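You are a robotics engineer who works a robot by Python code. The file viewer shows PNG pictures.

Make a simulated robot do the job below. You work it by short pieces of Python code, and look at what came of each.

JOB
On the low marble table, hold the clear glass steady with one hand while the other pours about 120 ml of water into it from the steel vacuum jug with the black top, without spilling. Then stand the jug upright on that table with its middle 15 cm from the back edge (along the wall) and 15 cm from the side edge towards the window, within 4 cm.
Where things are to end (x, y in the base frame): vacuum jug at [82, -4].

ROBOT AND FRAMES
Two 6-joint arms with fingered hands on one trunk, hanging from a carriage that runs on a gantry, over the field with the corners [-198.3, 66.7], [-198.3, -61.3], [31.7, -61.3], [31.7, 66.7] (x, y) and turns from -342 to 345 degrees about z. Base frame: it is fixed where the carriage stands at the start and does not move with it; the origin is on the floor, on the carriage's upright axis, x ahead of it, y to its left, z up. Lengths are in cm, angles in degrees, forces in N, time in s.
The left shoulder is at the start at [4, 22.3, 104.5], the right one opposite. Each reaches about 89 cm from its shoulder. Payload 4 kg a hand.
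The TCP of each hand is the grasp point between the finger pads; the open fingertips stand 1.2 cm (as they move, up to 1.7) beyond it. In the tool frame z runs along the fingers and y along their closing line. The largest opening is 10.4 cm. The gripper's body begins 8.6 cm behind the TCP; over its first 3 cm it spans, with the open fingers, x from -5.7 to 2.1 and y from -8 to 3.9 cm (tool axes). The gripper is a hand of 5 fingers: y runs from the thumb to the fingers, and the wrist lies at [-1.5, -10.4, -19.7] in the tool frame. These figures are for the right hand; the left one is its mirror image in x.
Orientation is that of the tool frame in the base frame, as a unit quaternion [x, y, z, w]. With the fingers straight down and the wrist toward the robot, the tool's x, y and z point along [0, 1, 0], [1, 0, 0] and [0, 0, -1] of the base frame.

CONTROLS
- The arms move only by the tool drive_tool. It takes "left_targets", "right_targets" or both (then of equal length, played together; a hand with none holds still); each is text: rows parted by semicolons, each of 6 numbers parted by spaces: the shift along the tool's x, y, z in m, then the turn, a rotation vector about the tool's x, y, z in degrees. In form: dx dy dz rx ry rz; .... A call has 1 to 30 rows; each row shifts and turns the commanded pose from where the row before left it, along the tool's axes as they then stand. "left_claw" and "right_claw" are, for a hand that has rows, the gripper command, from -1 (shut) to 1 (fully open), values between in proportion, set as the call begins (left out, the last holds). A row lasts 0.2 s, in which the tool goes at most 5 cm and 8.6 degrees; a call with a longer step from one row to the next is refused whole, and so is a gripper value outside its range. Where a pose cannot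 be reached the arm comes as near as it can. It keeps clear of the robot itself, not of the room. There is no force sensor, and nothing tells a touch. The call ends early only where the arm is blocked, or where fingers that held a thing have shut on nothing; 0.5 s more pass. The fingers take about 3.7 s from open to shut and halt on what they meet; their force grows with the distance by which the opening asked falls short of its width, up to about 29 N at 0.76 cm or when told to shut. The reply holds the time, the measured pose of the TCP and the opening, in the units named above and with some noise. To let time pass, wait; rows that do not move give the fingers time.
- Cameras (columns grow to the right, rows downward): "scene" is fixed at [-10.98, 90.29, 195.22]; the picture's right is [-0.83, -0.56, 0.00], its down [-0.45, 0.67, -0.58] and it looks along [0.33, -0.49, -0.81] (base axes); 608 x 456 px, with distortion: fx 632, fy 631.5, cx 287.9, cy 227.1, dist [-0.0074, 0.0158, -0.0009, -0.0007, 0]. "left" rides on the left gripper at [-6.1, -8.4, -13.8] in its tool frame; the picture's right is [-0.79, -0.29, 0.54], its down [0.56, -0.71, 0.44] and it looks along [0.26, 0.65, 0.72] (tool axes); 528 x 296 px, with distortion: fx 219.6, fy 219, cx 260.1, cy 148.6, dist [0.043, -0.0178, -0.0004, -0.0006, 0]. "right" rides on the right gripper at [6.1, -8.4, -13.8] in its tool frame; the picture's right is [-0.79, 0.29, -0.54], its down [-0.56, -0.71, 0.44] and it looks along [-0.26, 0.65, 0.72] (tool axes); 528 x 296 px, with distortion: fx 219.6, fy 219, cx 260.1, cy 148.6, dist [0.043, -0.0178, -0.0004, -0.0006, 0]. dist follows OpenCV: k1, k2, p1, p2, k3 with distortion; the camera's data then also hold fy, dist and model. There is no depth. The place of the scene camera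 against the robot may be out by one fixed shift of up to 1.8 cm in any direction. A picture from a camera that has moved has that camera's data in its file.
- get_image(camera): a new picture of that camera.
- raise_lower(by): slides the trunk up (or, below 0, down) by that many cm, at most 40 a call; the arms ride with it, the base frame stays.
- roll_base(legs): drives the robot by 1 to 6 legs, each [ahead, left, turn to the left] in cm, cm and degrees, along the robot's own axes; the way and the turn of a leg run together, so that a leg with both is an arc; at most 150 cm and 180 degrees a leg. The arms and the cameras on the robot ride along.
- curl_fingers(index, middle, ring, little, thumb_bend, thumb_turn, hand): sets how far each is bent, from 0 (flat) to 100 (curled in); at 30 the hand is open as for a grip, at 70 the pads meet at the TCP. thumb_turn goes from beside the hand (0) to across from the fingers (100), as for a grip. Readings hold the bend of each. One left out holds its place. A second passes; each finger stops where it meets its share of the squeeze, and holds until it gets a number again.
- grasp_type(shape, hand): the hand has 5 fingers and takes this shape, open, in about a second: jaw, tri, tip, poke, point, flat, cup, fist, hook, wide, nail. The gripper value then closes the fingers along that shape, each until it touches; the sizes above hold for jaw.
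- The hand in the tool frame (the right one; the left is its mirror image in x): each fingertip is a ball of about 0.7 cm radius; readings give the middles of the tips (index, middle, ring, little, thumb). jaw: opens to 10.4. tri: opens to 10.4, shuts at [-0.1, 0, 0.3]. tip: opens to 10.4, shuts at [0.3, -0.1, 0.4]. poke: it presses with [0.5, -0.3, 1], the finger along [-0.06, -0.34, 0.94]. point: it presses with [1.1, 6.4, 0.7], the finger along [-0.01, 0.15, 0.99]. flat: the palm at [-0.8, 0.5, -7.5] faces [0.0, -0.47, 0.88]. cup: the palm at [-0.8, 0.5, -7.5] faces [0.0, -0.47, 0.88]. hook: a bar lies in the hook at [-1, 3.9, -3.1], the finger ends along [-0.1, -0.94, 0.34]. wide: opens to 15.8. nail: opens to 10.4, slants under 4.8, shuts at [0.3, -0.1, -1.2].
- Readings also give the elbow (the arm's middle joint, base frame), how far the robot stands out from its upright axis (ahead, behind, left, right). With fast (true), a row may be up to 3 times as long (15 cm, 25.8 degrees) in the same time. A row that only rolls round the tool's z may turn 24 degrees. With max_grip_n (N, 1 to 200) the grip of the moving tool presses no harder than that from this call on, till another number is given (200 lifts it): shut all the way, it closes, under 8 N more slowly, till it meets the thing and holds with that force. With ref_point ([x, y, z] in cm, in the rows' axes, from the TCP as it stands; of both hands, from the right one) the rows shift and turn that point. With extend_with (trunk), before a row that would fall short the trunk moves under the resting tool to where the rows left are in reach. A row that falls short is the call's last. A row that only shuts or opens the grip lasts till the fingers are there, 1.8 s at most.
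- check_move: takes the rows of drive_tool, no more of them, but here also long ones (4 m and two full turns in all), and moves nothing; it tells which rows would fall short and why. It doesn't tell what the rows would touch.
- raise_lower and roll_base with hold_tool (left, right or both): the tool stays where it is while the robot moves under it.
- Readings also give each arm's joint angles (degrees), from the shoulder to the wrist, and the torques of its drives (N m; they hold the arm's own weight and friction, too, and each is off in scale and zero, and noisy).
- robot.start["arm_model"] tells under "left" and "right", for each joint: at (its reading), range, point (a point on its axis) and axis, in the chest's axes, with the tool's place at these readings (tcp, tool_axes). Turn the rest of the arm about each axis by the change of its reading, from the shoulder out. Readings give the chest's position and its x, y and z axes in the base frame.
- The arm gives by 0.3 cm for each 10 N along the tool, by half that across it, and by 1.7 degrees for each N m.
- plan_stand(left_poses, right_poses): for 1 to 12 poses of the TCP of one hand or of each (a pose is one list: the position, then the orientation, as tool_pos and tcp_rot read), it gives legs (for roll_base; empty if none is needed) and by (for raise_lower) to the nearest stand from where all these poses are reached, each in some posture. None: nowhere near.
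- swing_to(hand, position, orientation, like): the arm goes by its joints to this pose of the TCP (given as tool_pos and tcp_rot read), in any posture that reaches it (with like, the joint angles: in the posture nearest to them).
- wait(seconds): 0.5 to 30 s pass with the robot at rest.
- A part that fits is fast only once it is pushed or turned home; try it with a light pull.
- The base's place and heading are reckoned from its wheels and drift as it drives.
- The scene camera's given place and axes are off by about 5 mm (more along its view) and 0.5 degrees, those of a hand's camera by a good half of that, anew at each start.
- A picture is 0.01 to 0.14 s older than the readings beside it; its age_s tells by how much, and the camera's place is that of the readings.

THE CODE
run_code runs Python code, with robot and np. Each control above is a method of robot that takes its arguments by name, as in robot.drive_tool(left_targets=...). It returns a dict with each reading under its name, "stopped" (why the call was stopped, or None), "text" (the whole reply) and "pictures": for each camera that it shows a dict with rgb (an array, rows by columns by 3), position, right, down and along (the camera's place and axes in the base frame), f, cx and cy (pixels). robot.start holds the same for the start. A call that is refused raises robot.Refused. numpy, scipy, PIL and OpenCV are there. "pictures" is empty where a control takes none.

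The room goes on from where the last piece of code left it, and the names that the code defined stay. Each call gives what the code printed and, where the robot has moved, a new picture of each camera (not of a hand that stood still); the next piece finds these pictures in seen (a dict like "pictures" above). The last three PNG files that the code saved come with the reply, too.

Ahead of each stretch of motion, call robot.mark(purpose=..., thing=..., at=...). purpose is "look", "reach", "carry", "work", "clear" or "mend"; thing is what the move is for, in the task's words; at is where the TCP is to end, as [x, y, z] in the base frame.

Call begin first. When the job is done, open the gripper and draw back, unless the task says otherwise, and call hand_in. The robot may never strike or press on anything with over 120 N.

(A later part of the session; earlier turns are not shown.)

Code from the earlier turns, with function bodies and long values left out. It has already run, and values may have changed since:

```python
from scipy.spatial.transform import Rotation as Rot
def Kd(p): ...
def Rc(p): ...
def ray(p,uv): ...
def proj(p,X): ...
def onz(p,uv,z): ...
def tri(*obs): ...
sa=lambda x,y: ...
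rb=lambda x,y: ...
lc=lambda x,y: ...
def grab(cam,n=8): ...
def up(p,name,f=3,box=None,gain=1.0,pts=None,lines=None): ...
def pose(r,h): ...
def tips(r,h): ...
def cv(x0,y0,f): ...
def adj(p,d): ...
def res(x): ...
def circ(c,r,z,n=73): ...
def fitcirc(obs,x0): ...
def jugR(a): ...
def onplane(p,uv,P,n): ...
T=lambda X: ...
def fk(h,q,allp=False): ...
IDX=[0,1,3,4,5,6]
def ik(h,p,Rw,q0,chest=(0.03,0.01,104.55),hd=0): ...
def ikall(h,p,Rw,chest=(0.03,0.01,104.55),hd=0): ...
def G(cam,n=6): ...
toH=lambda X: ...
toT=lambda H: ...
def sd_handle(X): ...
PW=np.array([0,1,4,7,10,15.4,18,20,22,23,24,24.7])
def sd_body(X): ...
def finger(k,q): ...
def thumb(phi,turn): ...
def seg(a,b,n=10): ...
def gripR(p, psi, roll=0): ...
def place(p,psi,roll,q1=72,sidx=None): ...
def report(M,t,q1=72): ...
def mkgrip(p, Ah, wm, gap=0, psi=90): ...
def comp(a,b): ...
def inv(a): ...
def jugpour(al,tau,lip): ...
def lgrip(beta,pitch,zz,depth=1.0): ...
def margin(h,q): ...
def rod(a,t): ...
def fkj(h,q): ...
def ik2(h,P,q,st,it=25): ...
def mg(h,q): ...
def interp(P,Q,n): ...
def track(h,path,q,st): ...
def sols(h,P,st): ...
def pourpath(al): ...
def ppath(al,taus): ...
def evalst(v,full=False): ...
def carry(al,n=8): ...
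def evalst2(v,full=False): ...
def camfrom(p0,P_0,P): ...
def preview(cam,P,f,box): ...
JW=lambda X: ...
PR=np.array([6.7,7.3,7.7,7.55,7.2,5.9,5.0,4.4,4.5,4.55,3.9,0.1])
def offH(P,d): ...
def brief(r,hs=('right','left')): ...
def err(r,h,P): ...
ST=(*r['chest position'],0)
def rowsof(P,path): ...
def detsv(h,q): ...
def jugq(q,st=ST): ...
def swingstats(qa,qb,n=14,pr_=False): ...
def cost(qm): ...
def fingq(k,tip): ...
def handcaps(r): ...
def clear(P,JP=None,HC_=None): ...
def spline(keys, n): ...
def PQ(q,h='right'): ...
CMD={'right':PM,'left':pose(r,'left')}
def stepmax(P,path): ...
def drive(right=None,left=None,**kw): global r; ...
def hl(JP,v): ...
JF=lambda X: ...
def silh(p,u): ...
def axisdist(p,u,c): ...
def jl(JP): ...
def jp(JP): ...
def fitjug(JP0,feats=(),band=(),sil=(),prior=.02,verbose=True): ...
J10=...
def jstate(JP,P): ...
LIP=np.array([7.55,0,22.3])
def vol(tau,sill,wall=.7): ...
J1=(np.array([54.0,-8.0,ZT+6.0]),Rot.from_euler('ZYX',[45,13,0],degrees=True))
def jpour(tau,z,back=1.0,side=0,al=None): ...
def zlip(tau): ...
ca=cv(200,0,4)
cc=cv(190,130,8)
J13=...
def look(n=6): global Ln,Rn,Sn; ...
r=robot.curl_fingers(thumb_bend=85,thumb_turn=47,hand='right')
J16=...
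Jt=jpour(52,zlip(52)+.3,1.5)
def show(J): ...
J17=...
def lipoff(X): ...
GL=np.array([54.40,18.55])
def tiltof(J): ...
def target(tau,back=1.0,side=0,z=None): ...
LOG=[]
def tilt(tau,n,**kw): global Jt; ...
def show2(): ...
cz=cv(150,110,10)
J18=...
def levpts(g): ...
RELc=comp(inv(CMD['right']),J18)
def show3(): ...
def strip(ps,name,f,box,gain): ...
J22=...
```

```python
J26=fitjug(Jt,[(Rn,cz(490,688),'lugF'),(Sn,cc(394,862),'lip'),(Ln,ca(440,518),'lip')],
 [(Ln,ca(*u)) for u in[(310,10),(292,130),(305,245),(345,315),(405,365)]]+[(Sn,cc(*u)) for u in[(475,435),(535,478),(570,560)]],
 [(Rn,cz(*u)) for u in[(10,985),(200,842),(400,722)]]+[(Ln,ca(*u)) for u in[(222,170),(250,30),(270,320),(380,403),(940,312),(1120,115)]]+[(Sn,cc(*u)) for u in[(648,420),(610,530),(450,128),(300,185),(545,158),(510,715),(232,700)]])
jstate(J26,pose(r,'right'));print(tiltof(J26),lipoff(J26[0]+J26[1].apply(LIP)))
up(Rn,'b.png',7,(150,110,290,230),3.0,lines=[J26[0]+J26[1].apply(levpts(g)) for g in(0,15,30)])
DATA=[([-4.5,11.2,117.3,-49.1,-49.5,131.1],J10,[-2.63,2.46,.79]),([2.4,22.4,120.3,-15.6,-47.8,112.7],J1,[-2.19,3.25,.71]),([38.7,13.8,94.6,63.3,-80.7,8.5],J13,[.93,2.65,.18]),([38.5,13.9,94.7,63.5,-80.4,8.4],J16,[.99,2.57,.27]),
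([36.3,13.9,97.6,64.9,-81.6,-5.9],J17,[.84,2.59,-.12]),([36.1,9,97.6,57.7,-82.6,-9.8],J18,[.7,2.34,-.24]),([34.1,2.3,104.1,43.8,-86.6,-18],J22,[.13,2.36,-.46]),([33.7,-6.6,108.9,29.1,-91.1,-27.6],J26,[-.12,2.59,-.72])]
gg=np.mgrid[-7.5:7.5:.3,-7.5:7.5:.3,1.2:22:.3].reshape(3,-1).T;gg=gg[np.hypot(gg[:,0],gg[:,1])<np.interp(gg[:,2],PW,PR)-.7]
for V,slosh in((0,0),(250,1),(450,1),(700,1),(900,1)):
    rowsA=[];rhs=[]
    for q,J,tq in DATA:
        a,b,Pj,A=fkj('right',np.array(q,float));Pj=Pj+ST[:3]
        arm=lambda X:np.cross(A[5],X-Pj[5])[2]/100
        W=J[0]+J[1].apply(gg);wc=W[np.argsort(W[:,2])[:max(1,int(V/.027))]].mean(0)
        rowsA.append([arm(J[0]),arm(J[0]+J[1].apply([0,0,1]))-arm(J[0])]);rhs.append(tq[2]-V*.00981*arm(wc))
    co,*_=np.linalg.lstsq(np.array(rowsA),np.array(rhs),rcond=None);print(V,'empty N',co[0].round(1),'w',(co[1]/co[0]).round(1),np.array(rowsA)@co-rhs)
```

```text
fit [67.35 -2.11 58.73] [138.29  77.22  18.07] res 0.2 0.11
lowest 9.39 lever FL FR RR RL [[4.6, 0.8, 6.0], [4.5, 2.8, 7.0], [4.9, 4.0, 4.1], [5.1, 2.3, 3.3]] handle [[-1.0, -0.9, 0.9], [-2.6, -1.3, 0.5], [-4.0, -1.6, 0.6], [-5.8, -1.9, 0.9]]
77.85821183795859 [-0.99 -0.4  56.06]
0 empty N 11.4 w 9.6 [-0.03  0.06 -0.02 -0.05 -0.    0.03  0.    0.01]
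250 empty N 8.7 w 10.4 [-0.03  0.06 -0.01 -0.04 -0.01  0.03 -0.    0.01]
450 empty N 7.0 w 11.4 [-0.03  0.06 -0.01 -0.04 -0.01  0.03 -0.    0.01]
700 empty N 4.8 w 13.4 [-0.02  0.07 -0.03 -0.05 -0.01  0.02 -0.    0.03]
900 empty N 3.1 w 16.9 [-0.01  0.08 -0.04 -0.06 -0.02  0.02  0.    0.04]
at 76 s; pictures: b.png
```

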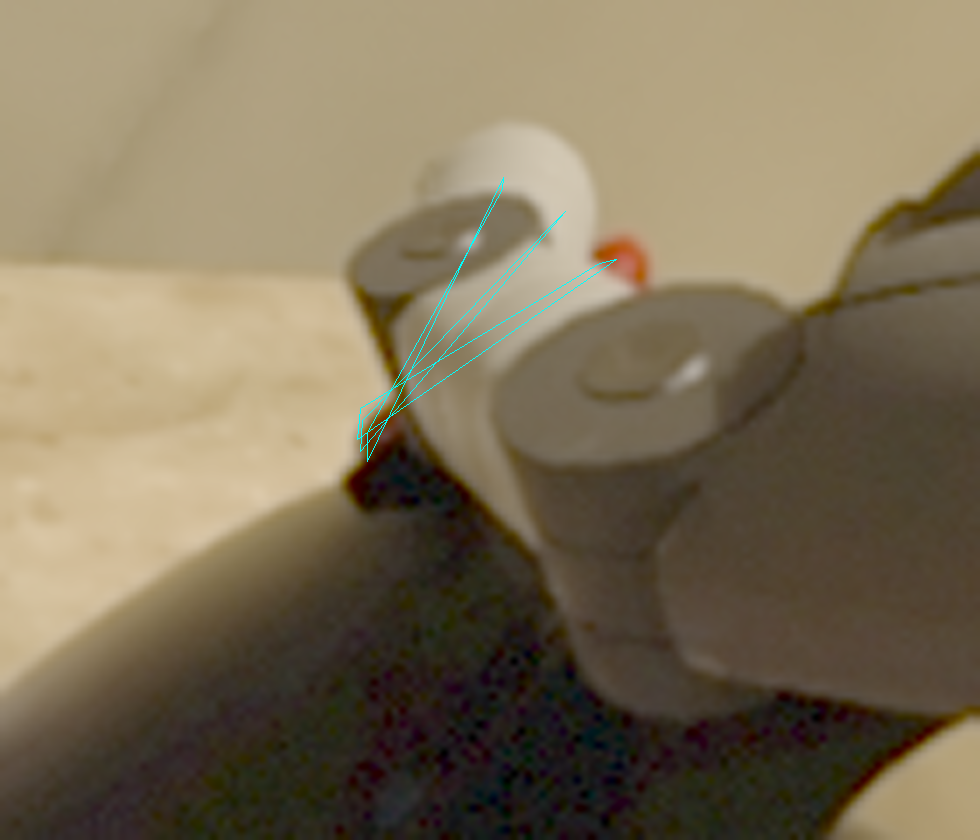

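```python
RELc=comp(inv(CMD['right']),J26)
ax_=J26[1].apply([0,0,1]);AL=np.degrees(np.arctan2(ax_[1],ax_[0]));print(AL)
def target(tau,back=1.0,side=0,z=None,dal=0):
    J=comp(CMD['right'],RELc);ax_=J[1].apply([0,0,1]);al=np.degrees(np.arctan2(ax_[1],ax_[0]))
    Rn_=jugR(dal)*Rot.from_rotvec(jugR(al).apply([0,1,0])*np.radians(tau-tiltof(J)))*J[1]
    lip=np.r_[GL,z or zlip(tau)]+jugR(al+dal).apply([-back,side,0])
    return lip-Rn_.apply(LIP),Rn_
for dal in(0,8,14,20):
    pp=[comp(target(t,dal=dal),inv(RELc)) for t in(82,85,88,91,94,97,100,103)]
    print(dal,robot.check_move(right_targets=rowsof(CMD['right'],pp))['text'][:110],track('right',pp[:5],np.array(r['right_joint angles'])[IDX],ST)[2][-1].round())
tilt(80.8,6,dal=5);look(4);brief(r,['right']);print(toH(r['right_fingertips']).round(2).tolist());show3()
```

```text
119.79007735821746
0 right hand would fall short: row 4, 5, 6, 7, 8 (row 4: the arm would meet the robot's body; short by 0.7 cm an [ 32. -24. 113.   3. -94. -49.]
8 right hand would fall short: row 5, 6, 7, 8 (row 5: the arm would meet the robot's body; short by 0.6 cm and 3 [ 33. -20. 113.  12. -97. -51.]
14 right hand would fall short: row 6, 7, 8 (row 6: the arm would meet the robot's body; short by 0.6 cm and 3.0  [ 34. -17. 112.  19. -99. -52.]
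20 right hand would fall short: row 7, 8 (row 7: the arm would meet the robot's body; short by 0.7 cm and 3.0 deg [  35.  -15.  111.   26. -101.  -53.]
t 78.1 stopped None chest [-0.13, 28.18, 87.04]
  right [60.68, 17.14, 66.52] [34.2, -6.8, 0.0, 108.8, 31.3, -93.4, -32.0] tq [25.41, -0.85, 0.35, 10.52, -0.16, 2.65, -0.83] bend [70.0, 100.0, 100.0, 100.0, 78.0, 49.0] 3.64
[[0.55, 4.08, 6.8], [-1.0, -0.53, 2.29], [-2.57, -1.09, 1.75], [-3.94, -2.21, 1.79], [5.07, 3.12, 4.13]]
at 79 s; pictures: scene, right, a.png, c.png
```

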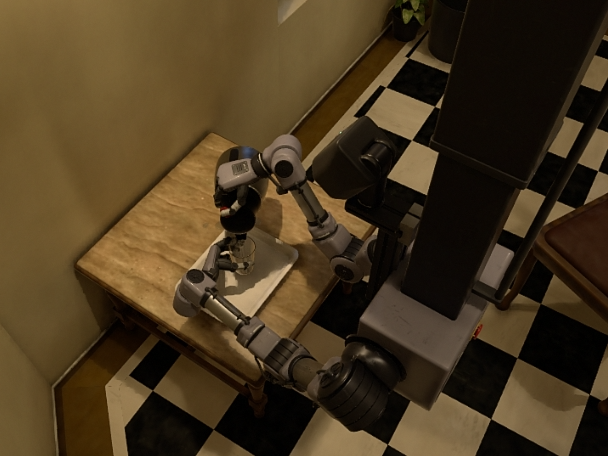

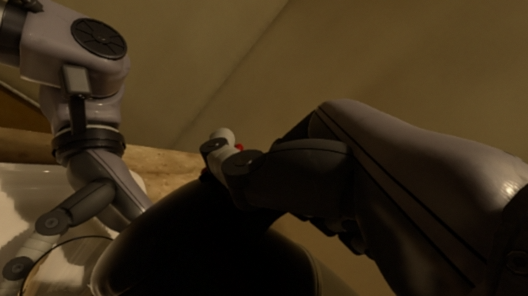

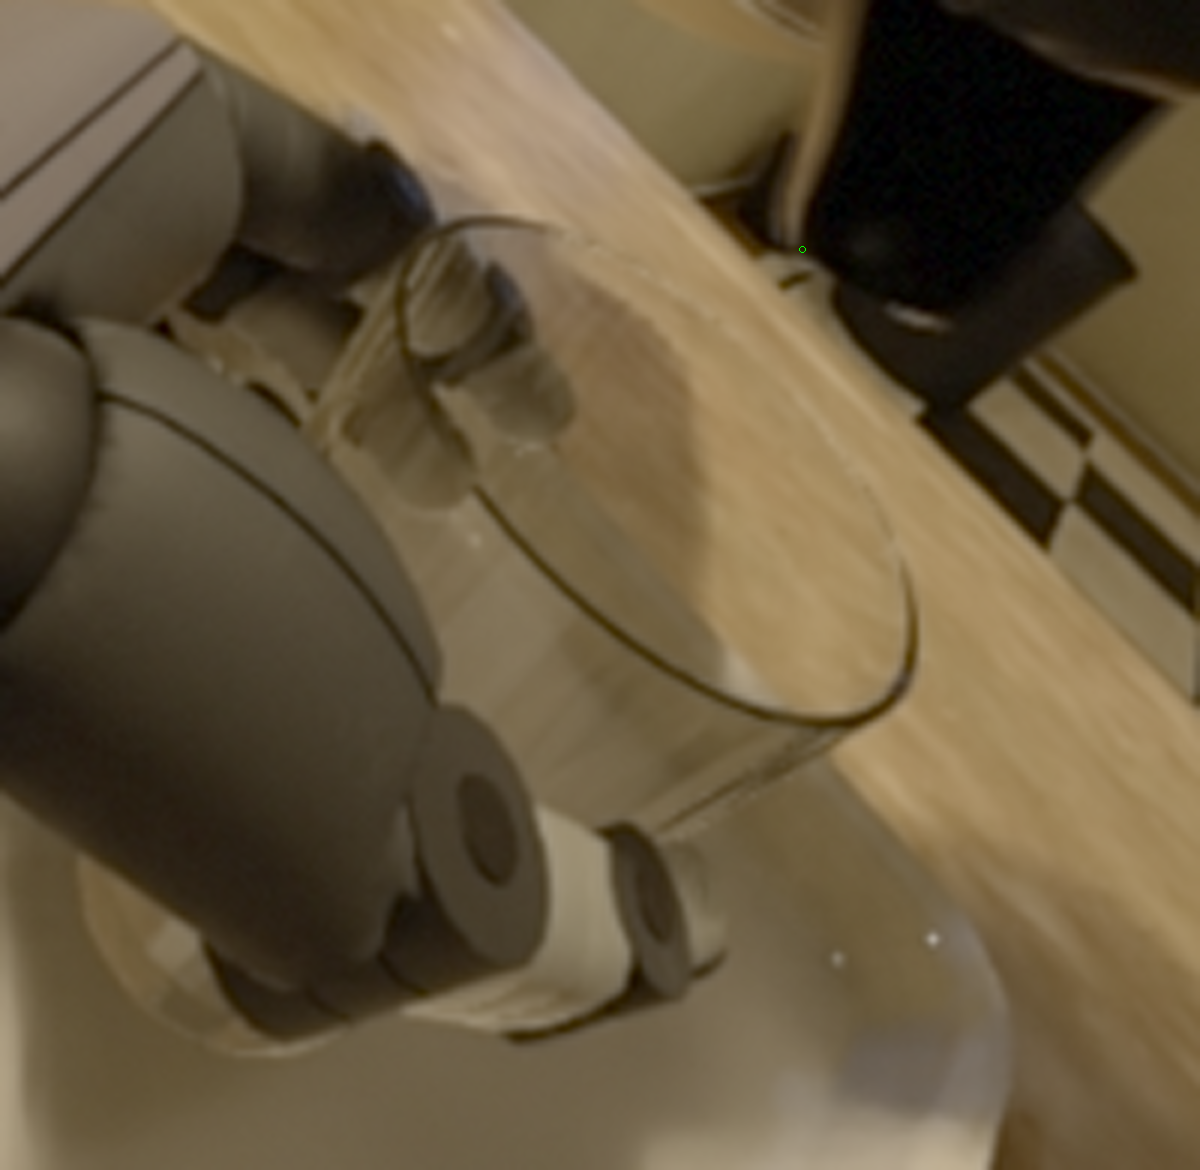

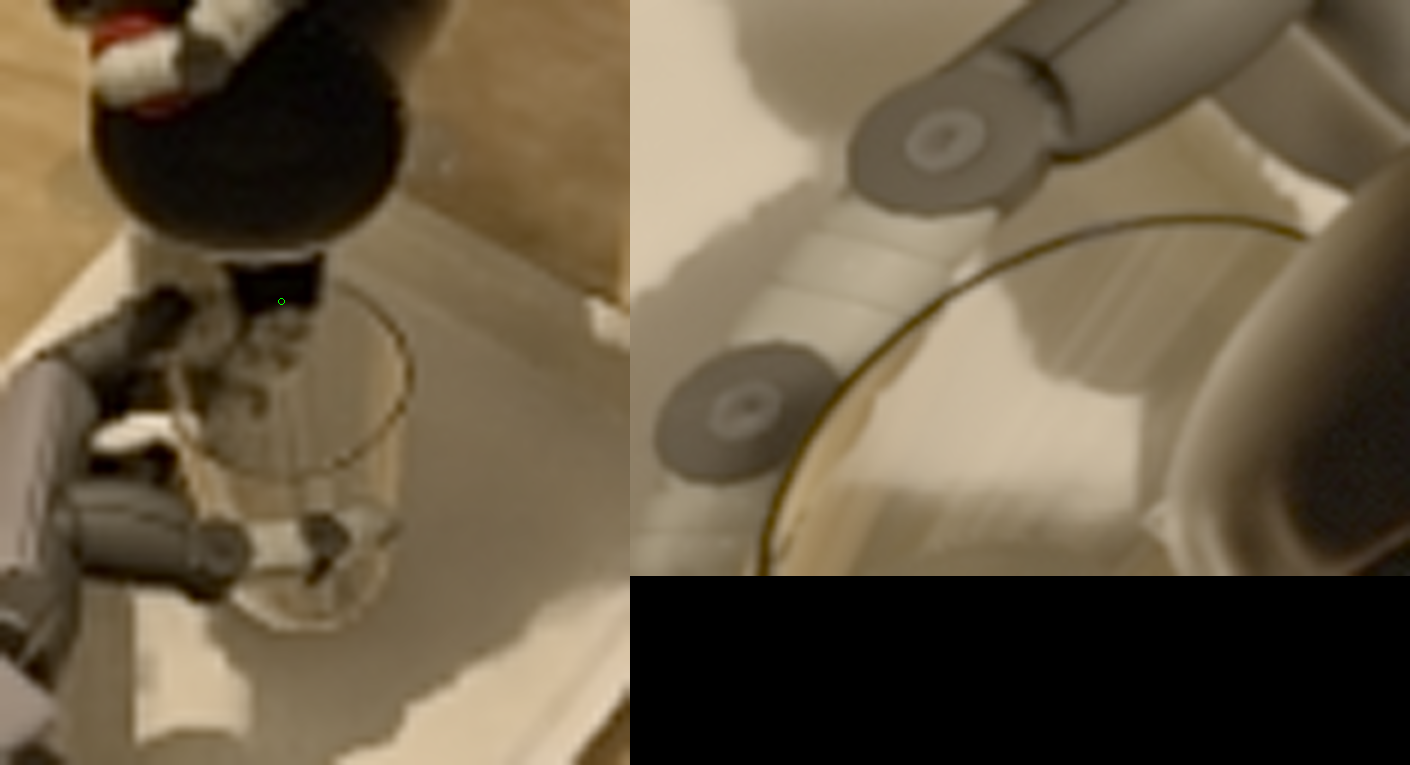

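```python
look(4);L27,S27,R27=Ln,Sn,Rn
up(Ln,'b.png',3,(175,90,375,285),1.7)
tilt(83.8,6,dal=4,back=1.1,side=-.1);look(4);brief(r,['right']);print(toH(r['right_fingertips']).round(2).tolist());show3()
```

```text
t 82.0 stopped None chest [-0.12, 28.19, 87.04]
  right [60.86, 17.97, 66.65] [35.0, -8.0, 0.0, 108.0, 31.4, -94.6, -36.6] tq [25.3, -1.42, 0.12, 10.8, -0.12, 2.63, -0.83] bend [70.0, 100.0, 100.0, 100.0, 82.0, 49.0] 3.64
[[0.55, 4.08, 6.8], [-1.0, -0.53, 2.29], [-2.62, -0.94, 1.74], [-3.94, -2.21, 1.79], [5.07, 3.12, 4.13]]
at 83 s; pictures: scene, right, b.png, a.png, c.png
```

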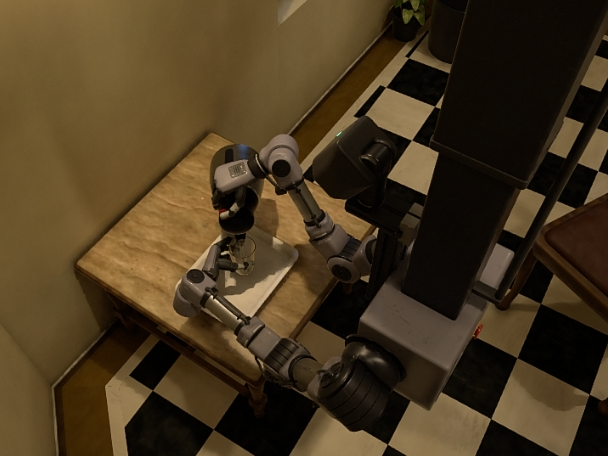

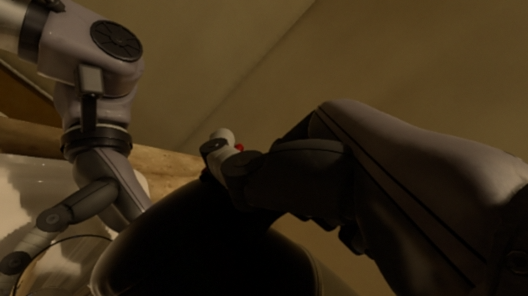

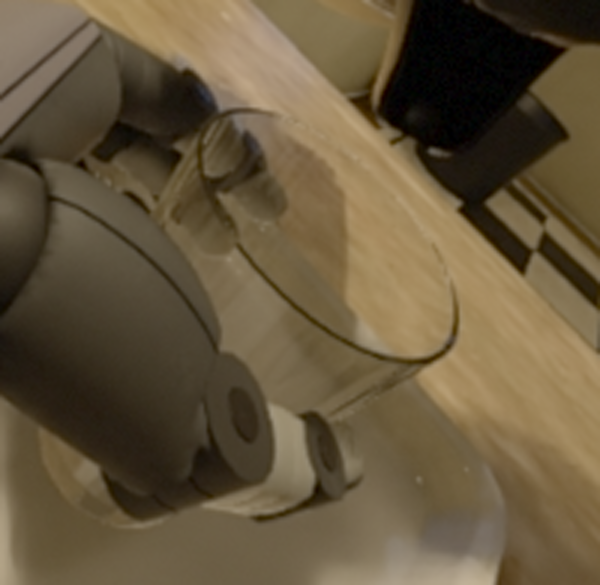

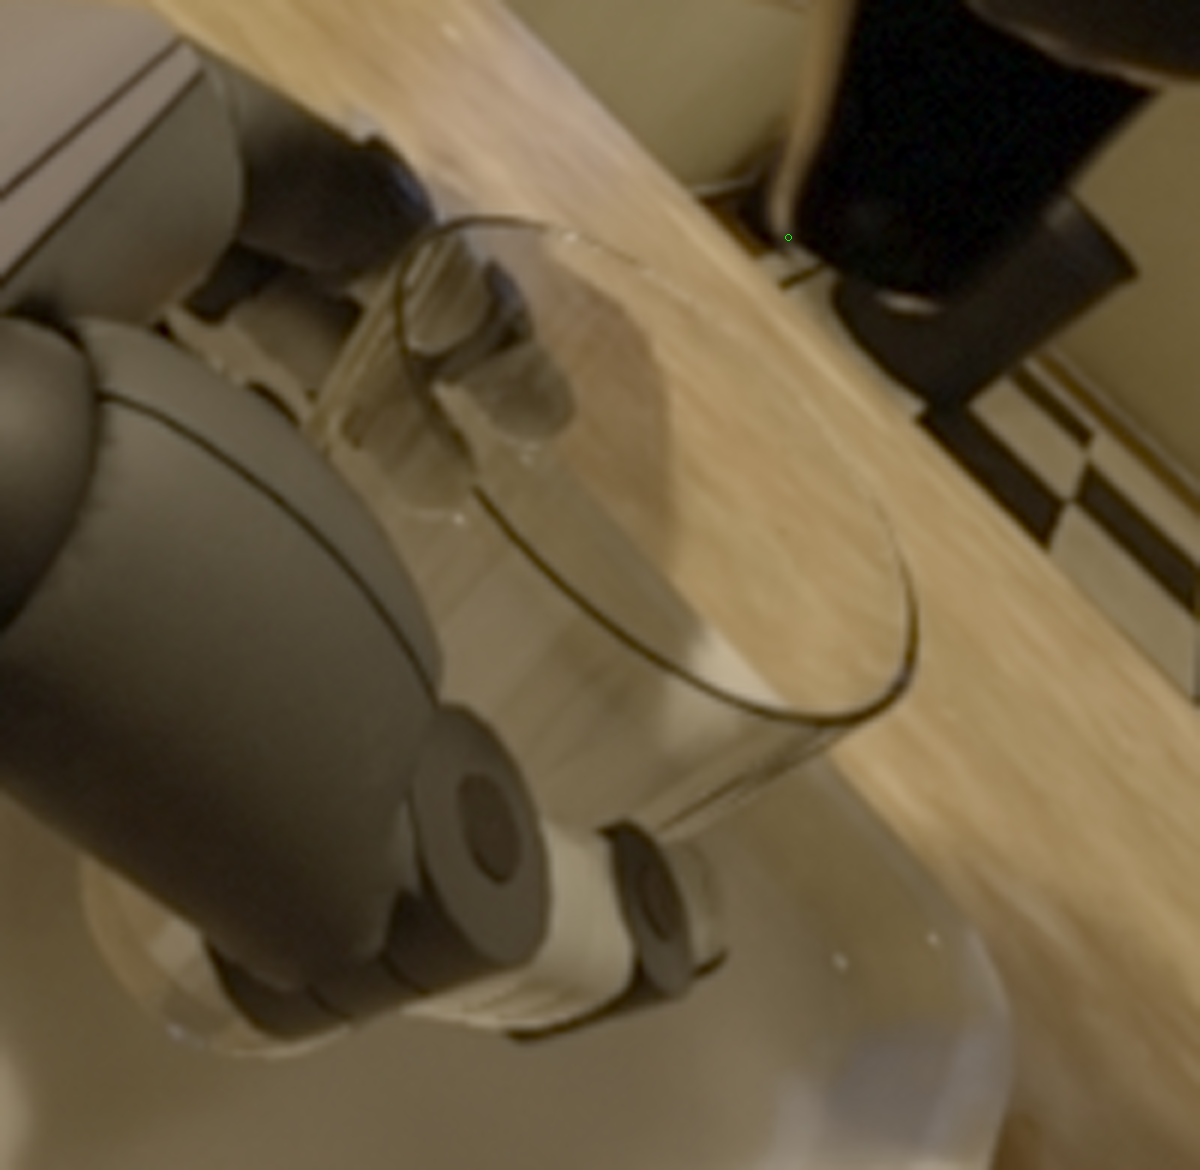

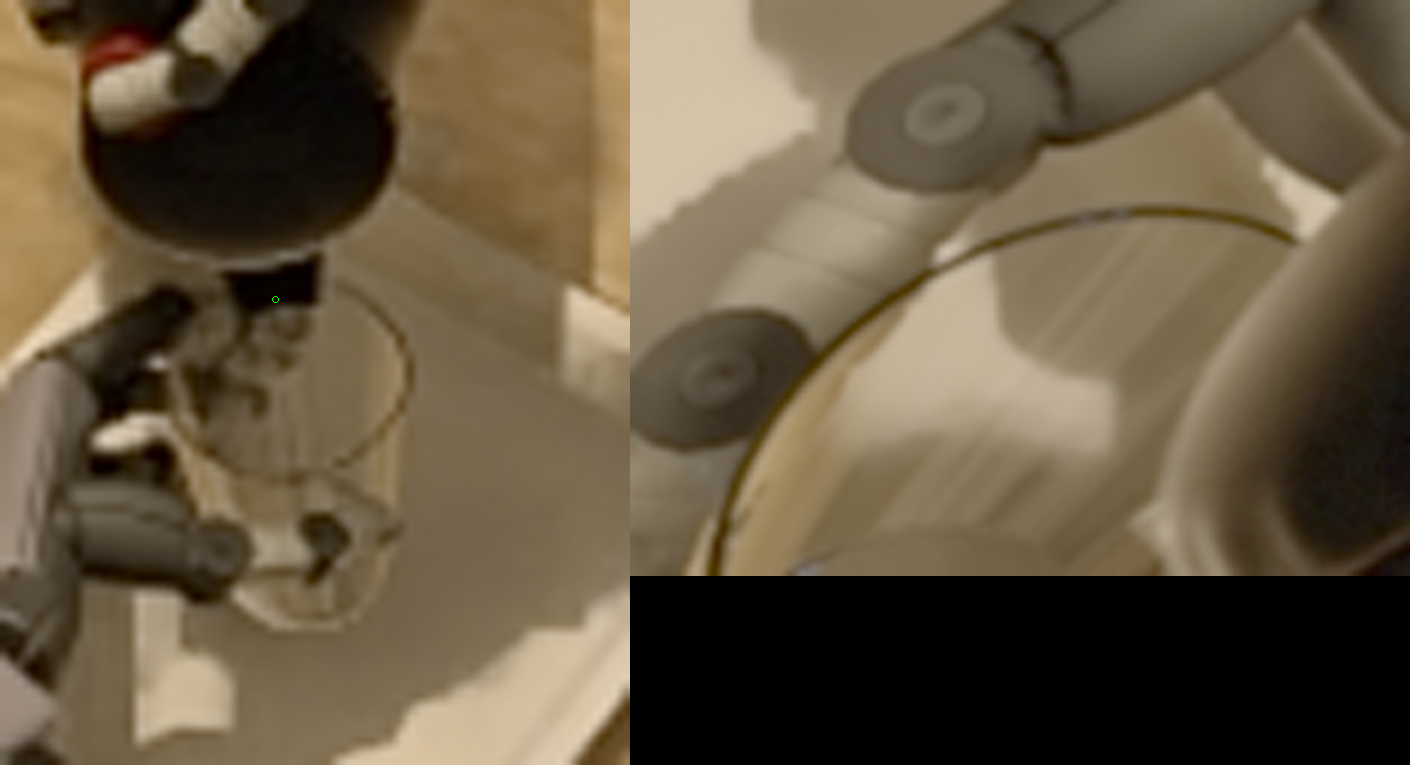

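```python
look(6);L28,S28,R28=Ln,Sn,Rn
up(Ln,'b.png',3,(175,90,375,285),1.7)
tilt(86.8,6,dal=4,back=1.1,side=-.1);look(4);brief(r,['right']);print(toH(r['right_fingertips']).round(2).tolist());show3()
```

```text
t 85.3 stopped None chest [-0.12, 28.18, 87.04]
  right [60.24, 18.9, 66.64] [35.1, -9.3, 0.0, 108.3, 31.7, -96.5, -41.3] tq [25.26, -1.96, 0.21, 10.93, 0.12, 2.59, -0.85] bend [70.0, 100.0, 99.0, 100.0, 83.0, 49.0] 3.64
[[0.55, 4.08, 6.8], [-1.0, -0.53, 2.29], [-2.6, -0.48, 1.86], [-3.94, -2.21, 1.79], [5.07, 3.12, 4.13]]
at 86 s; pictures: scene, right, b.png, a.png, c.png
```

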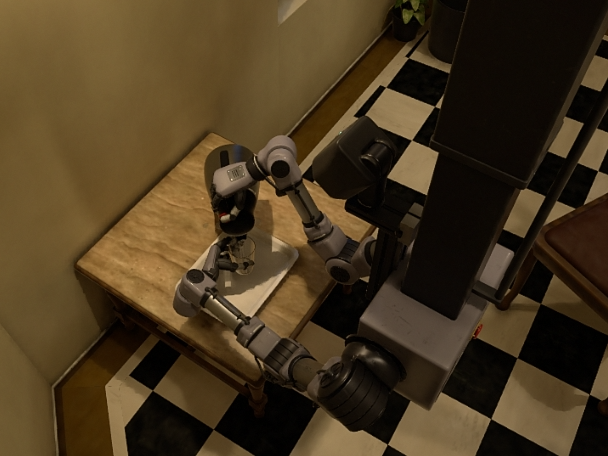

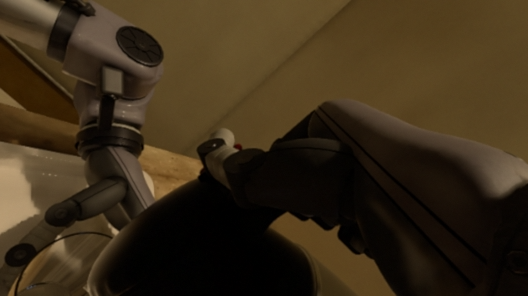

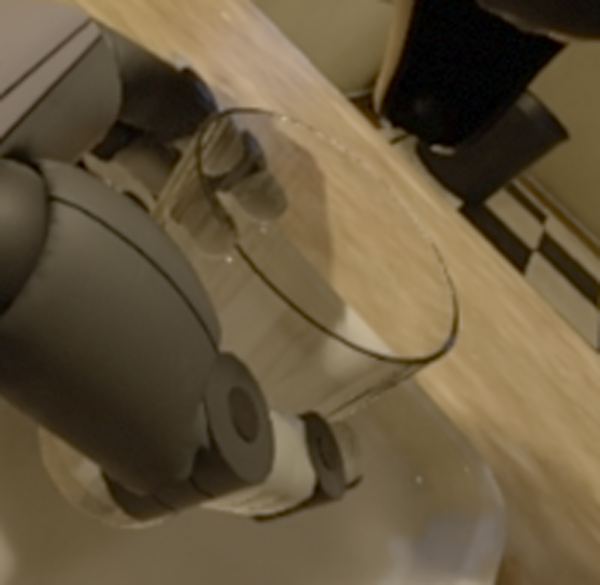

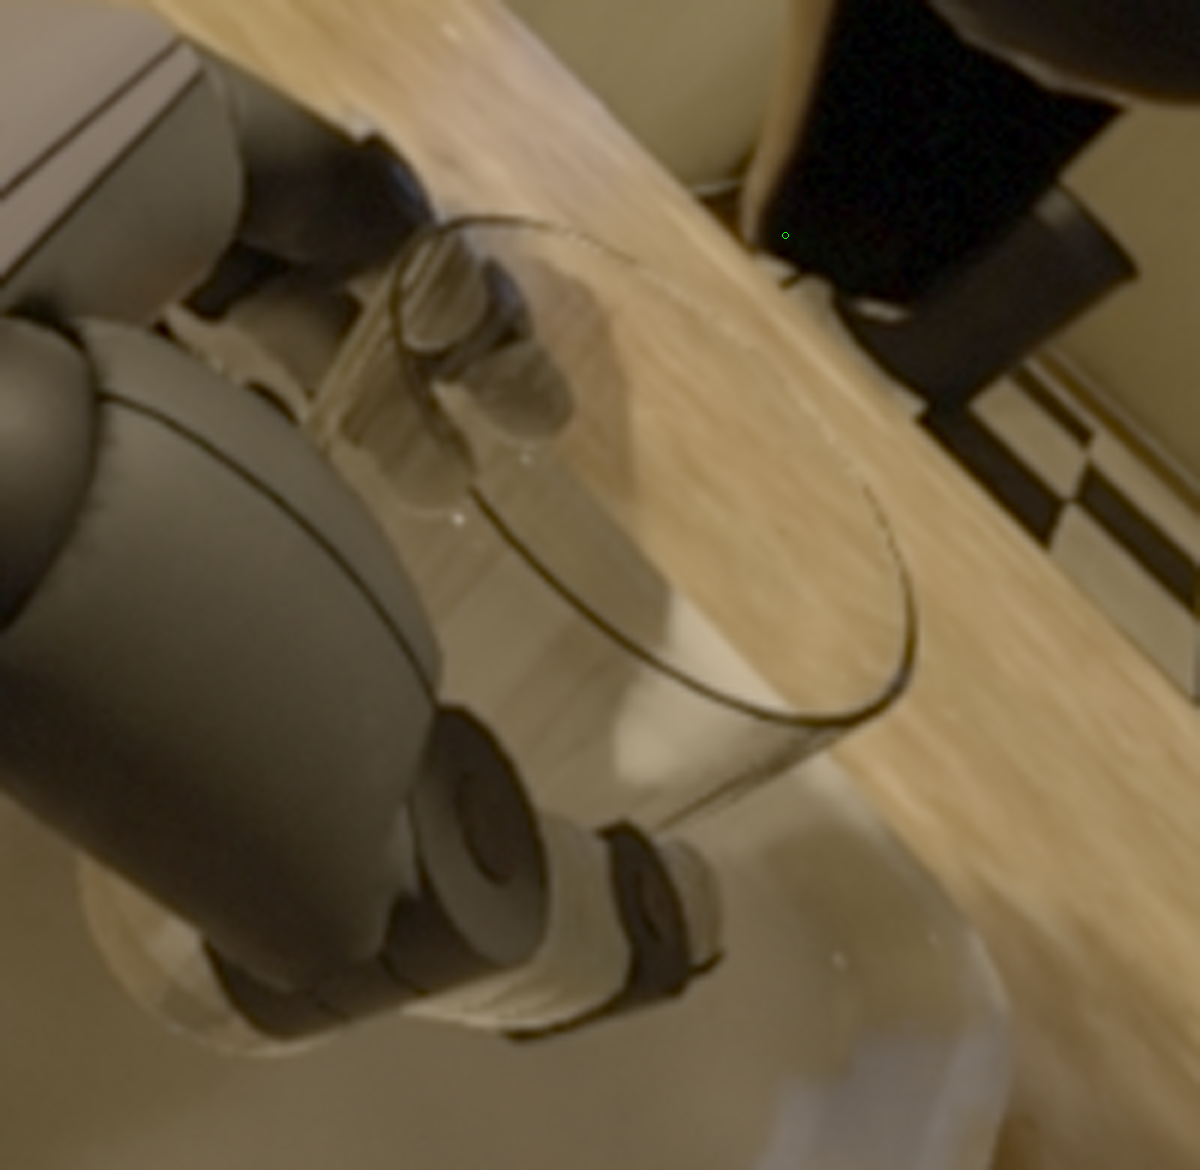

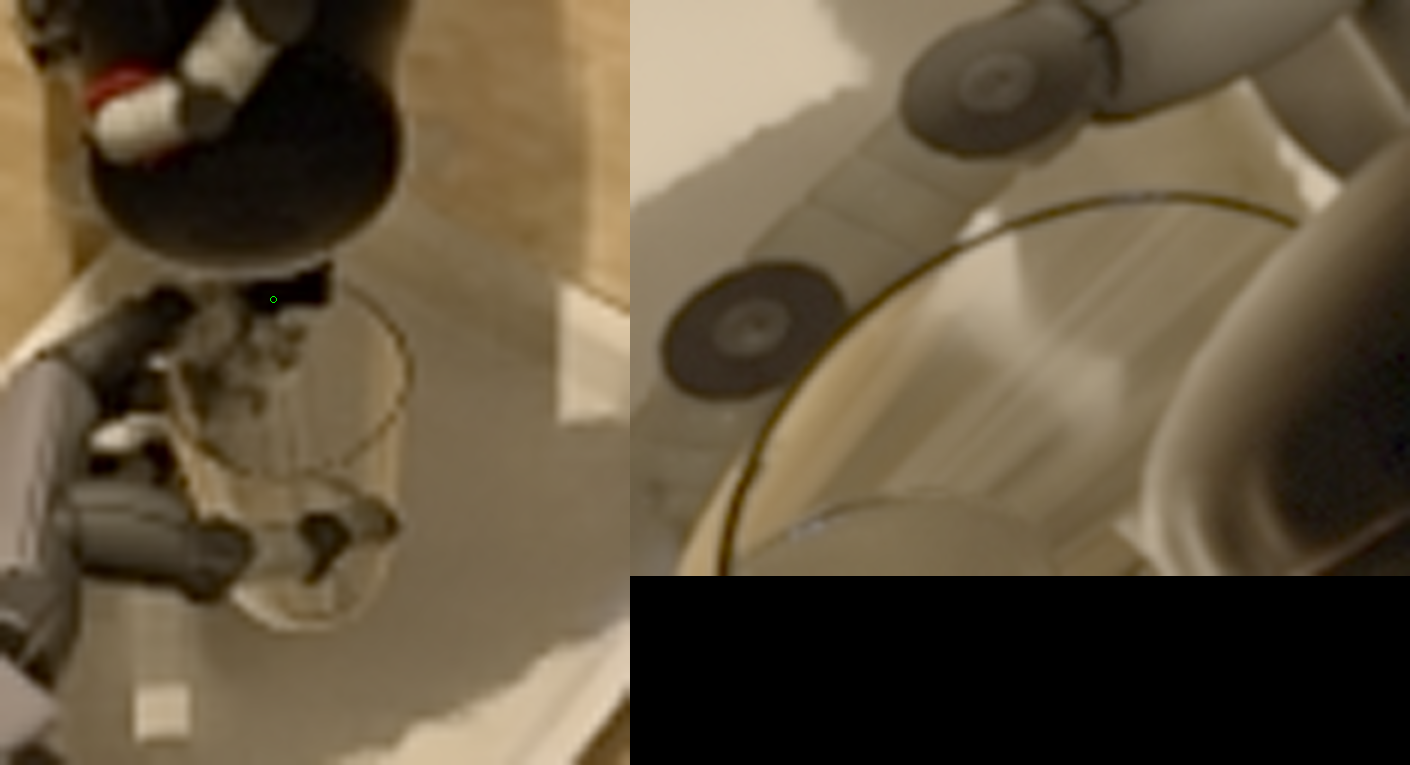

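```python
import inspect
look(4); show3()
print(r['text'])
```

```text
t: 85.3
left_tool_pos: [53.97, 18.0, 49.95]
left_tcp_rot: [0.712, 0.395, -0.508, 0.283]
left_gripper_width: 5.66
left_shape: jaw
left_bend: [48.0, 48.0, 49.0, 53.0, 48.0, 99.0]
left_fingertips: [[-0.88, 3.51, 0.42], [0.99, 3.62, 0.36], [2.87, 3.5, 0.01], [4.91, 2.99, -1.13], [0.05, -3.65, 0.27]]
left_joint angles: [30.7, -14.3, 0.0, 66.0, 60.9, -79.9, -1.4]
left_joint torques: [15.93, -5.12, -1.32, 7.29, 0.78, 0.15, -0.02]
left_elbow: [23.54, 41.83, 59.88]
right_tool_pos: [60.24, 18.9, 66.64]
right_tcp_rot: [0.274, 0.94, 0.152, 0.137]
right_gripper_width: 3.64
right_shape: fingers
right_bend: [70.0, 100.0, 99.0, 100.0, 83.0, 49.0]
right_fingertips: [[0.55, 0.9, 0.42], [-1.0, -1.05, -5.73], [-2.6, -0.8, -6.08], [-3.94, -2.29, -6.96], [5.07, 1.31, -2.39]]
right_joint angles: [35.1, -9.3, 0.0, 108.3, 31.7, -96.5, -41.3]
right_joint torques: [25.26, -1.96, 0.21, 10.93, 0.12, 2.59, -0.85]
right_elbow: [25.8, 11.43, 61.03]
right joints allow a turn about the tool's z of: [10.0, -40.0]
trunk travel left (down, up): [-4.3, 75.7]
robot x, y, heading: [0.07, 28.28, -0.1]
stands out: [63.6, 9.4, 29.1, 28.6]
chest position: [-0.12, 28.18, 87.04]
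chest axes: [[1.0, -0.0015, -0.001], [0.0015, 1.0, 0.0003], [0.001, -0.0003, 1.0]]
at 86 s; pictures: a.png, c.png
```

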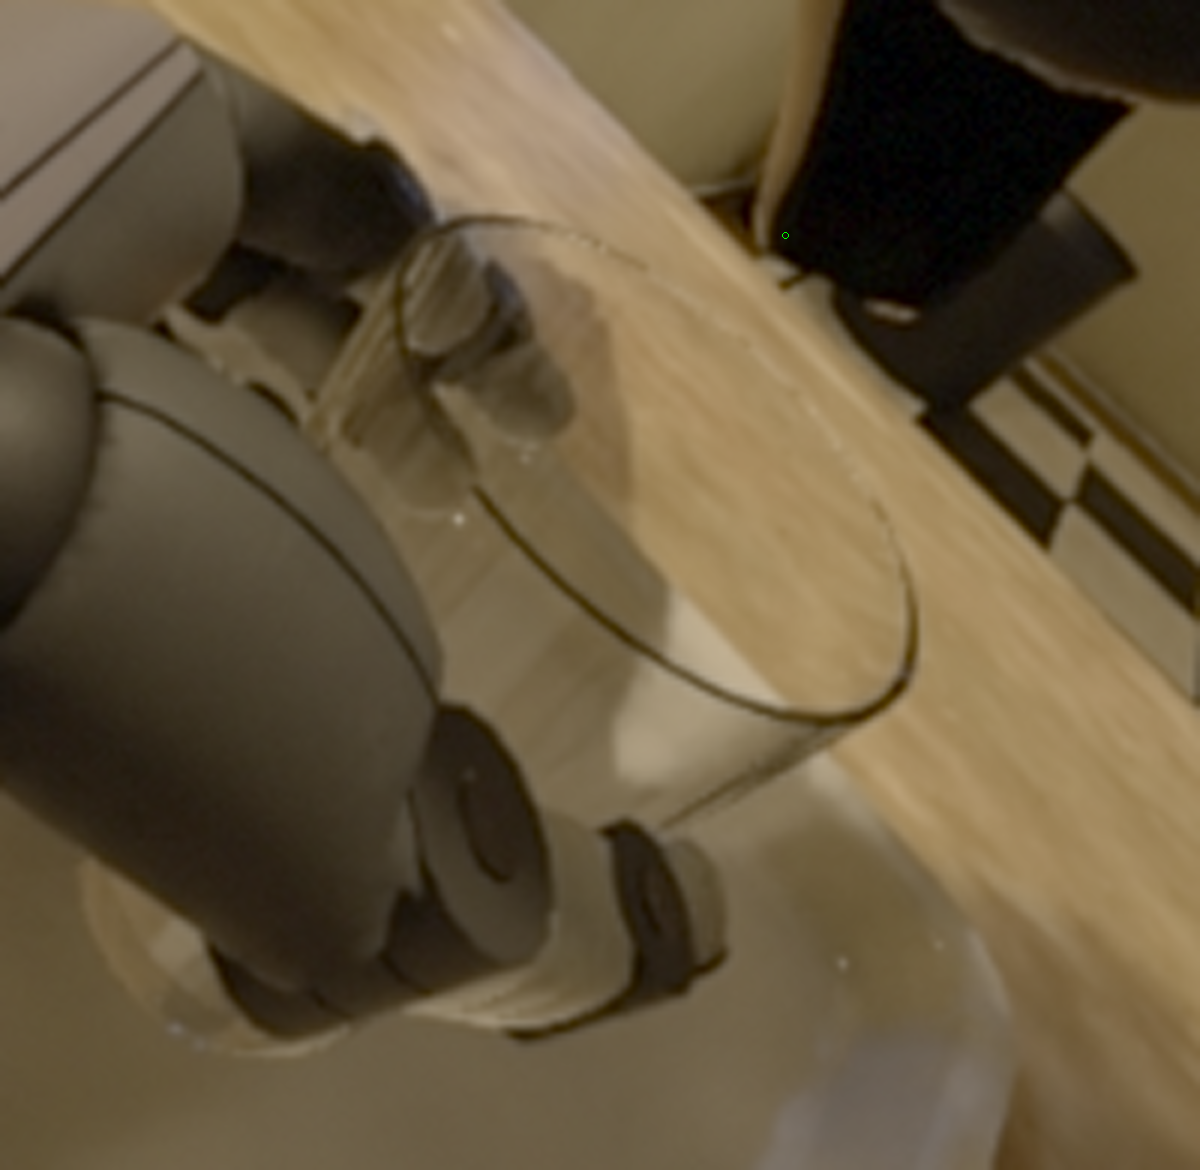

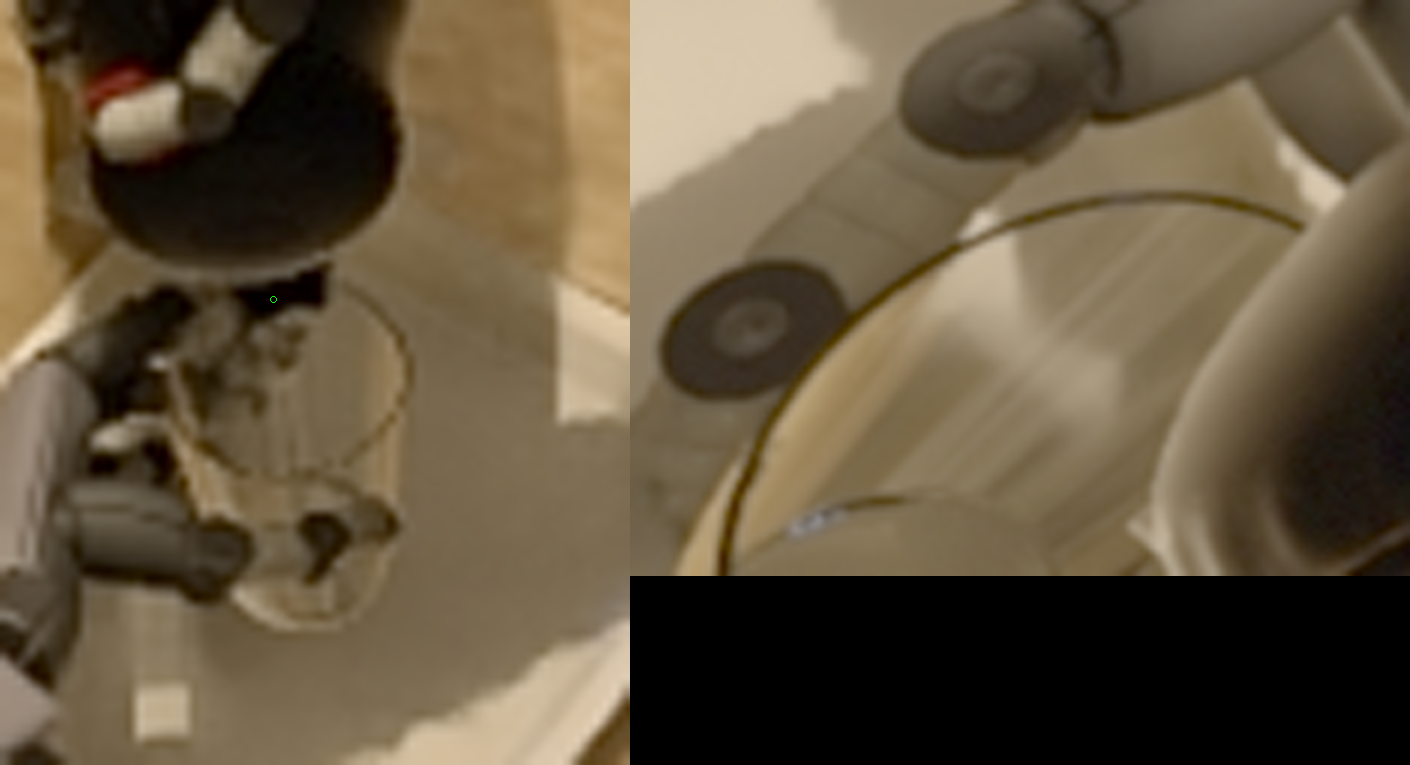

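```python
up(Rn,'a.png',3,None,1.5)
up(Sn,'b.png',5,(150,90,350,300),1.4)
up(Ln,'c.png',3,None,1.5)
for l in LOG: print(l)
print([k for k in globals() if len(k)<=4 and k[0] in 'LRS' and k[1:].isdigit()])
print(vol(np.array([70,75,80,83,86,89,92,95,100]),(4.0,20.5)),vol(np.array([70,75,80,83,86,89,92,95,100]),(7.55,22.3)))
print(PW,PR)
```

```text
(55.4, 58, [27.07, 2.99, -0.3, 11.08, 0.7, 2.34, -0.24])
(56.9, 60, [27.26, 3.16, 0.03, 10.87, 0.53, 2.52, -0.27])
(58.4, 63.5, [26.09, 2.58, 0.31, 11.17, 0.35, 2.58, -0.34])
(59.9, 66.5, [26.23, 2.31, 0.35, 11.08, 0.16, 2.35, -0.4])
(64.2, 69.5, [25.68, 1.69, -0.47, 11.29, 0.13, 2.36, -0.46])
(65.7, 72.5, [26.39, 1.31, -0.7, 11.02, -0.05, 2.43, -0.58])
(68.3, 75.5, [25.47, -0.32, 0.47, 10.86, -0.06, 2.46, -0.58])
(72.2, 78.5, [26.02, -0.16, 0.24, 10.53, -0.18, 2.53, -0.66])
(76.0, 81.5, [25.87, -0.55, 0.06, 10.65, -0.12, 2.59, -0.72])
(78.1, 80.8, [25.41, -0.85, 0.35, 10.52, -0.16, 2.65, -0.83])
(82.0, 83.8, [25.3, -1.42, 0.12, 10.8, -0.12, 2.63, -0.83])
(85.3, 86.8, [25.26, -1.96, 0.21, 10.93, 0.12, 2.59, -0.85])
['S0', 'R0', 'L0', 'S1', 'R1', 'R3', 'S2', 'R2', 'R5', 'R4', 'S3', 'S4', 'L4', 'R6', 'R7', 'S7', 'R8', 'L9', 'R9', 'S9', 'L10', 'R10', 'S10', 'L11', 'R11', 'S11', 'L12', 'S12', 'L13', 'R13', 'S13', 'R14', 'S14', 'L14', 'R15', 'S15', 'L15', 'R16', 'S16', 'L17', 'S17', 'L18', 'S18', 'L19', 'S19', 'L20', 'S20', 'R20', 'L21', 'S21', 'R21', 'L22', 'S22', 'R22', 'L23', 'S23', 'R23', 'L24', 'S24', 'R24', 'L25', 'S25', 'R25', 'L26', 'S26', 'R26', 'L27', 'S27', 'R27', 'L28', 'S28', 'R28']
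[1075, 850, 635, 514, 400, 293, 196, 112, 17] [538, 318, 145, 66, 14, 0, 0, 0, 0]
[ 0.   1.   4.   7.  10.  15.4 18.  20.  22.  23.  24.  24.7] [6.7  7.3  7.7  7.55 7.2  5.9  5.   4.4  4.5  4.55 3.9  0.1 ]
at 86 s; pictures: a.png, b.png, c.png
```

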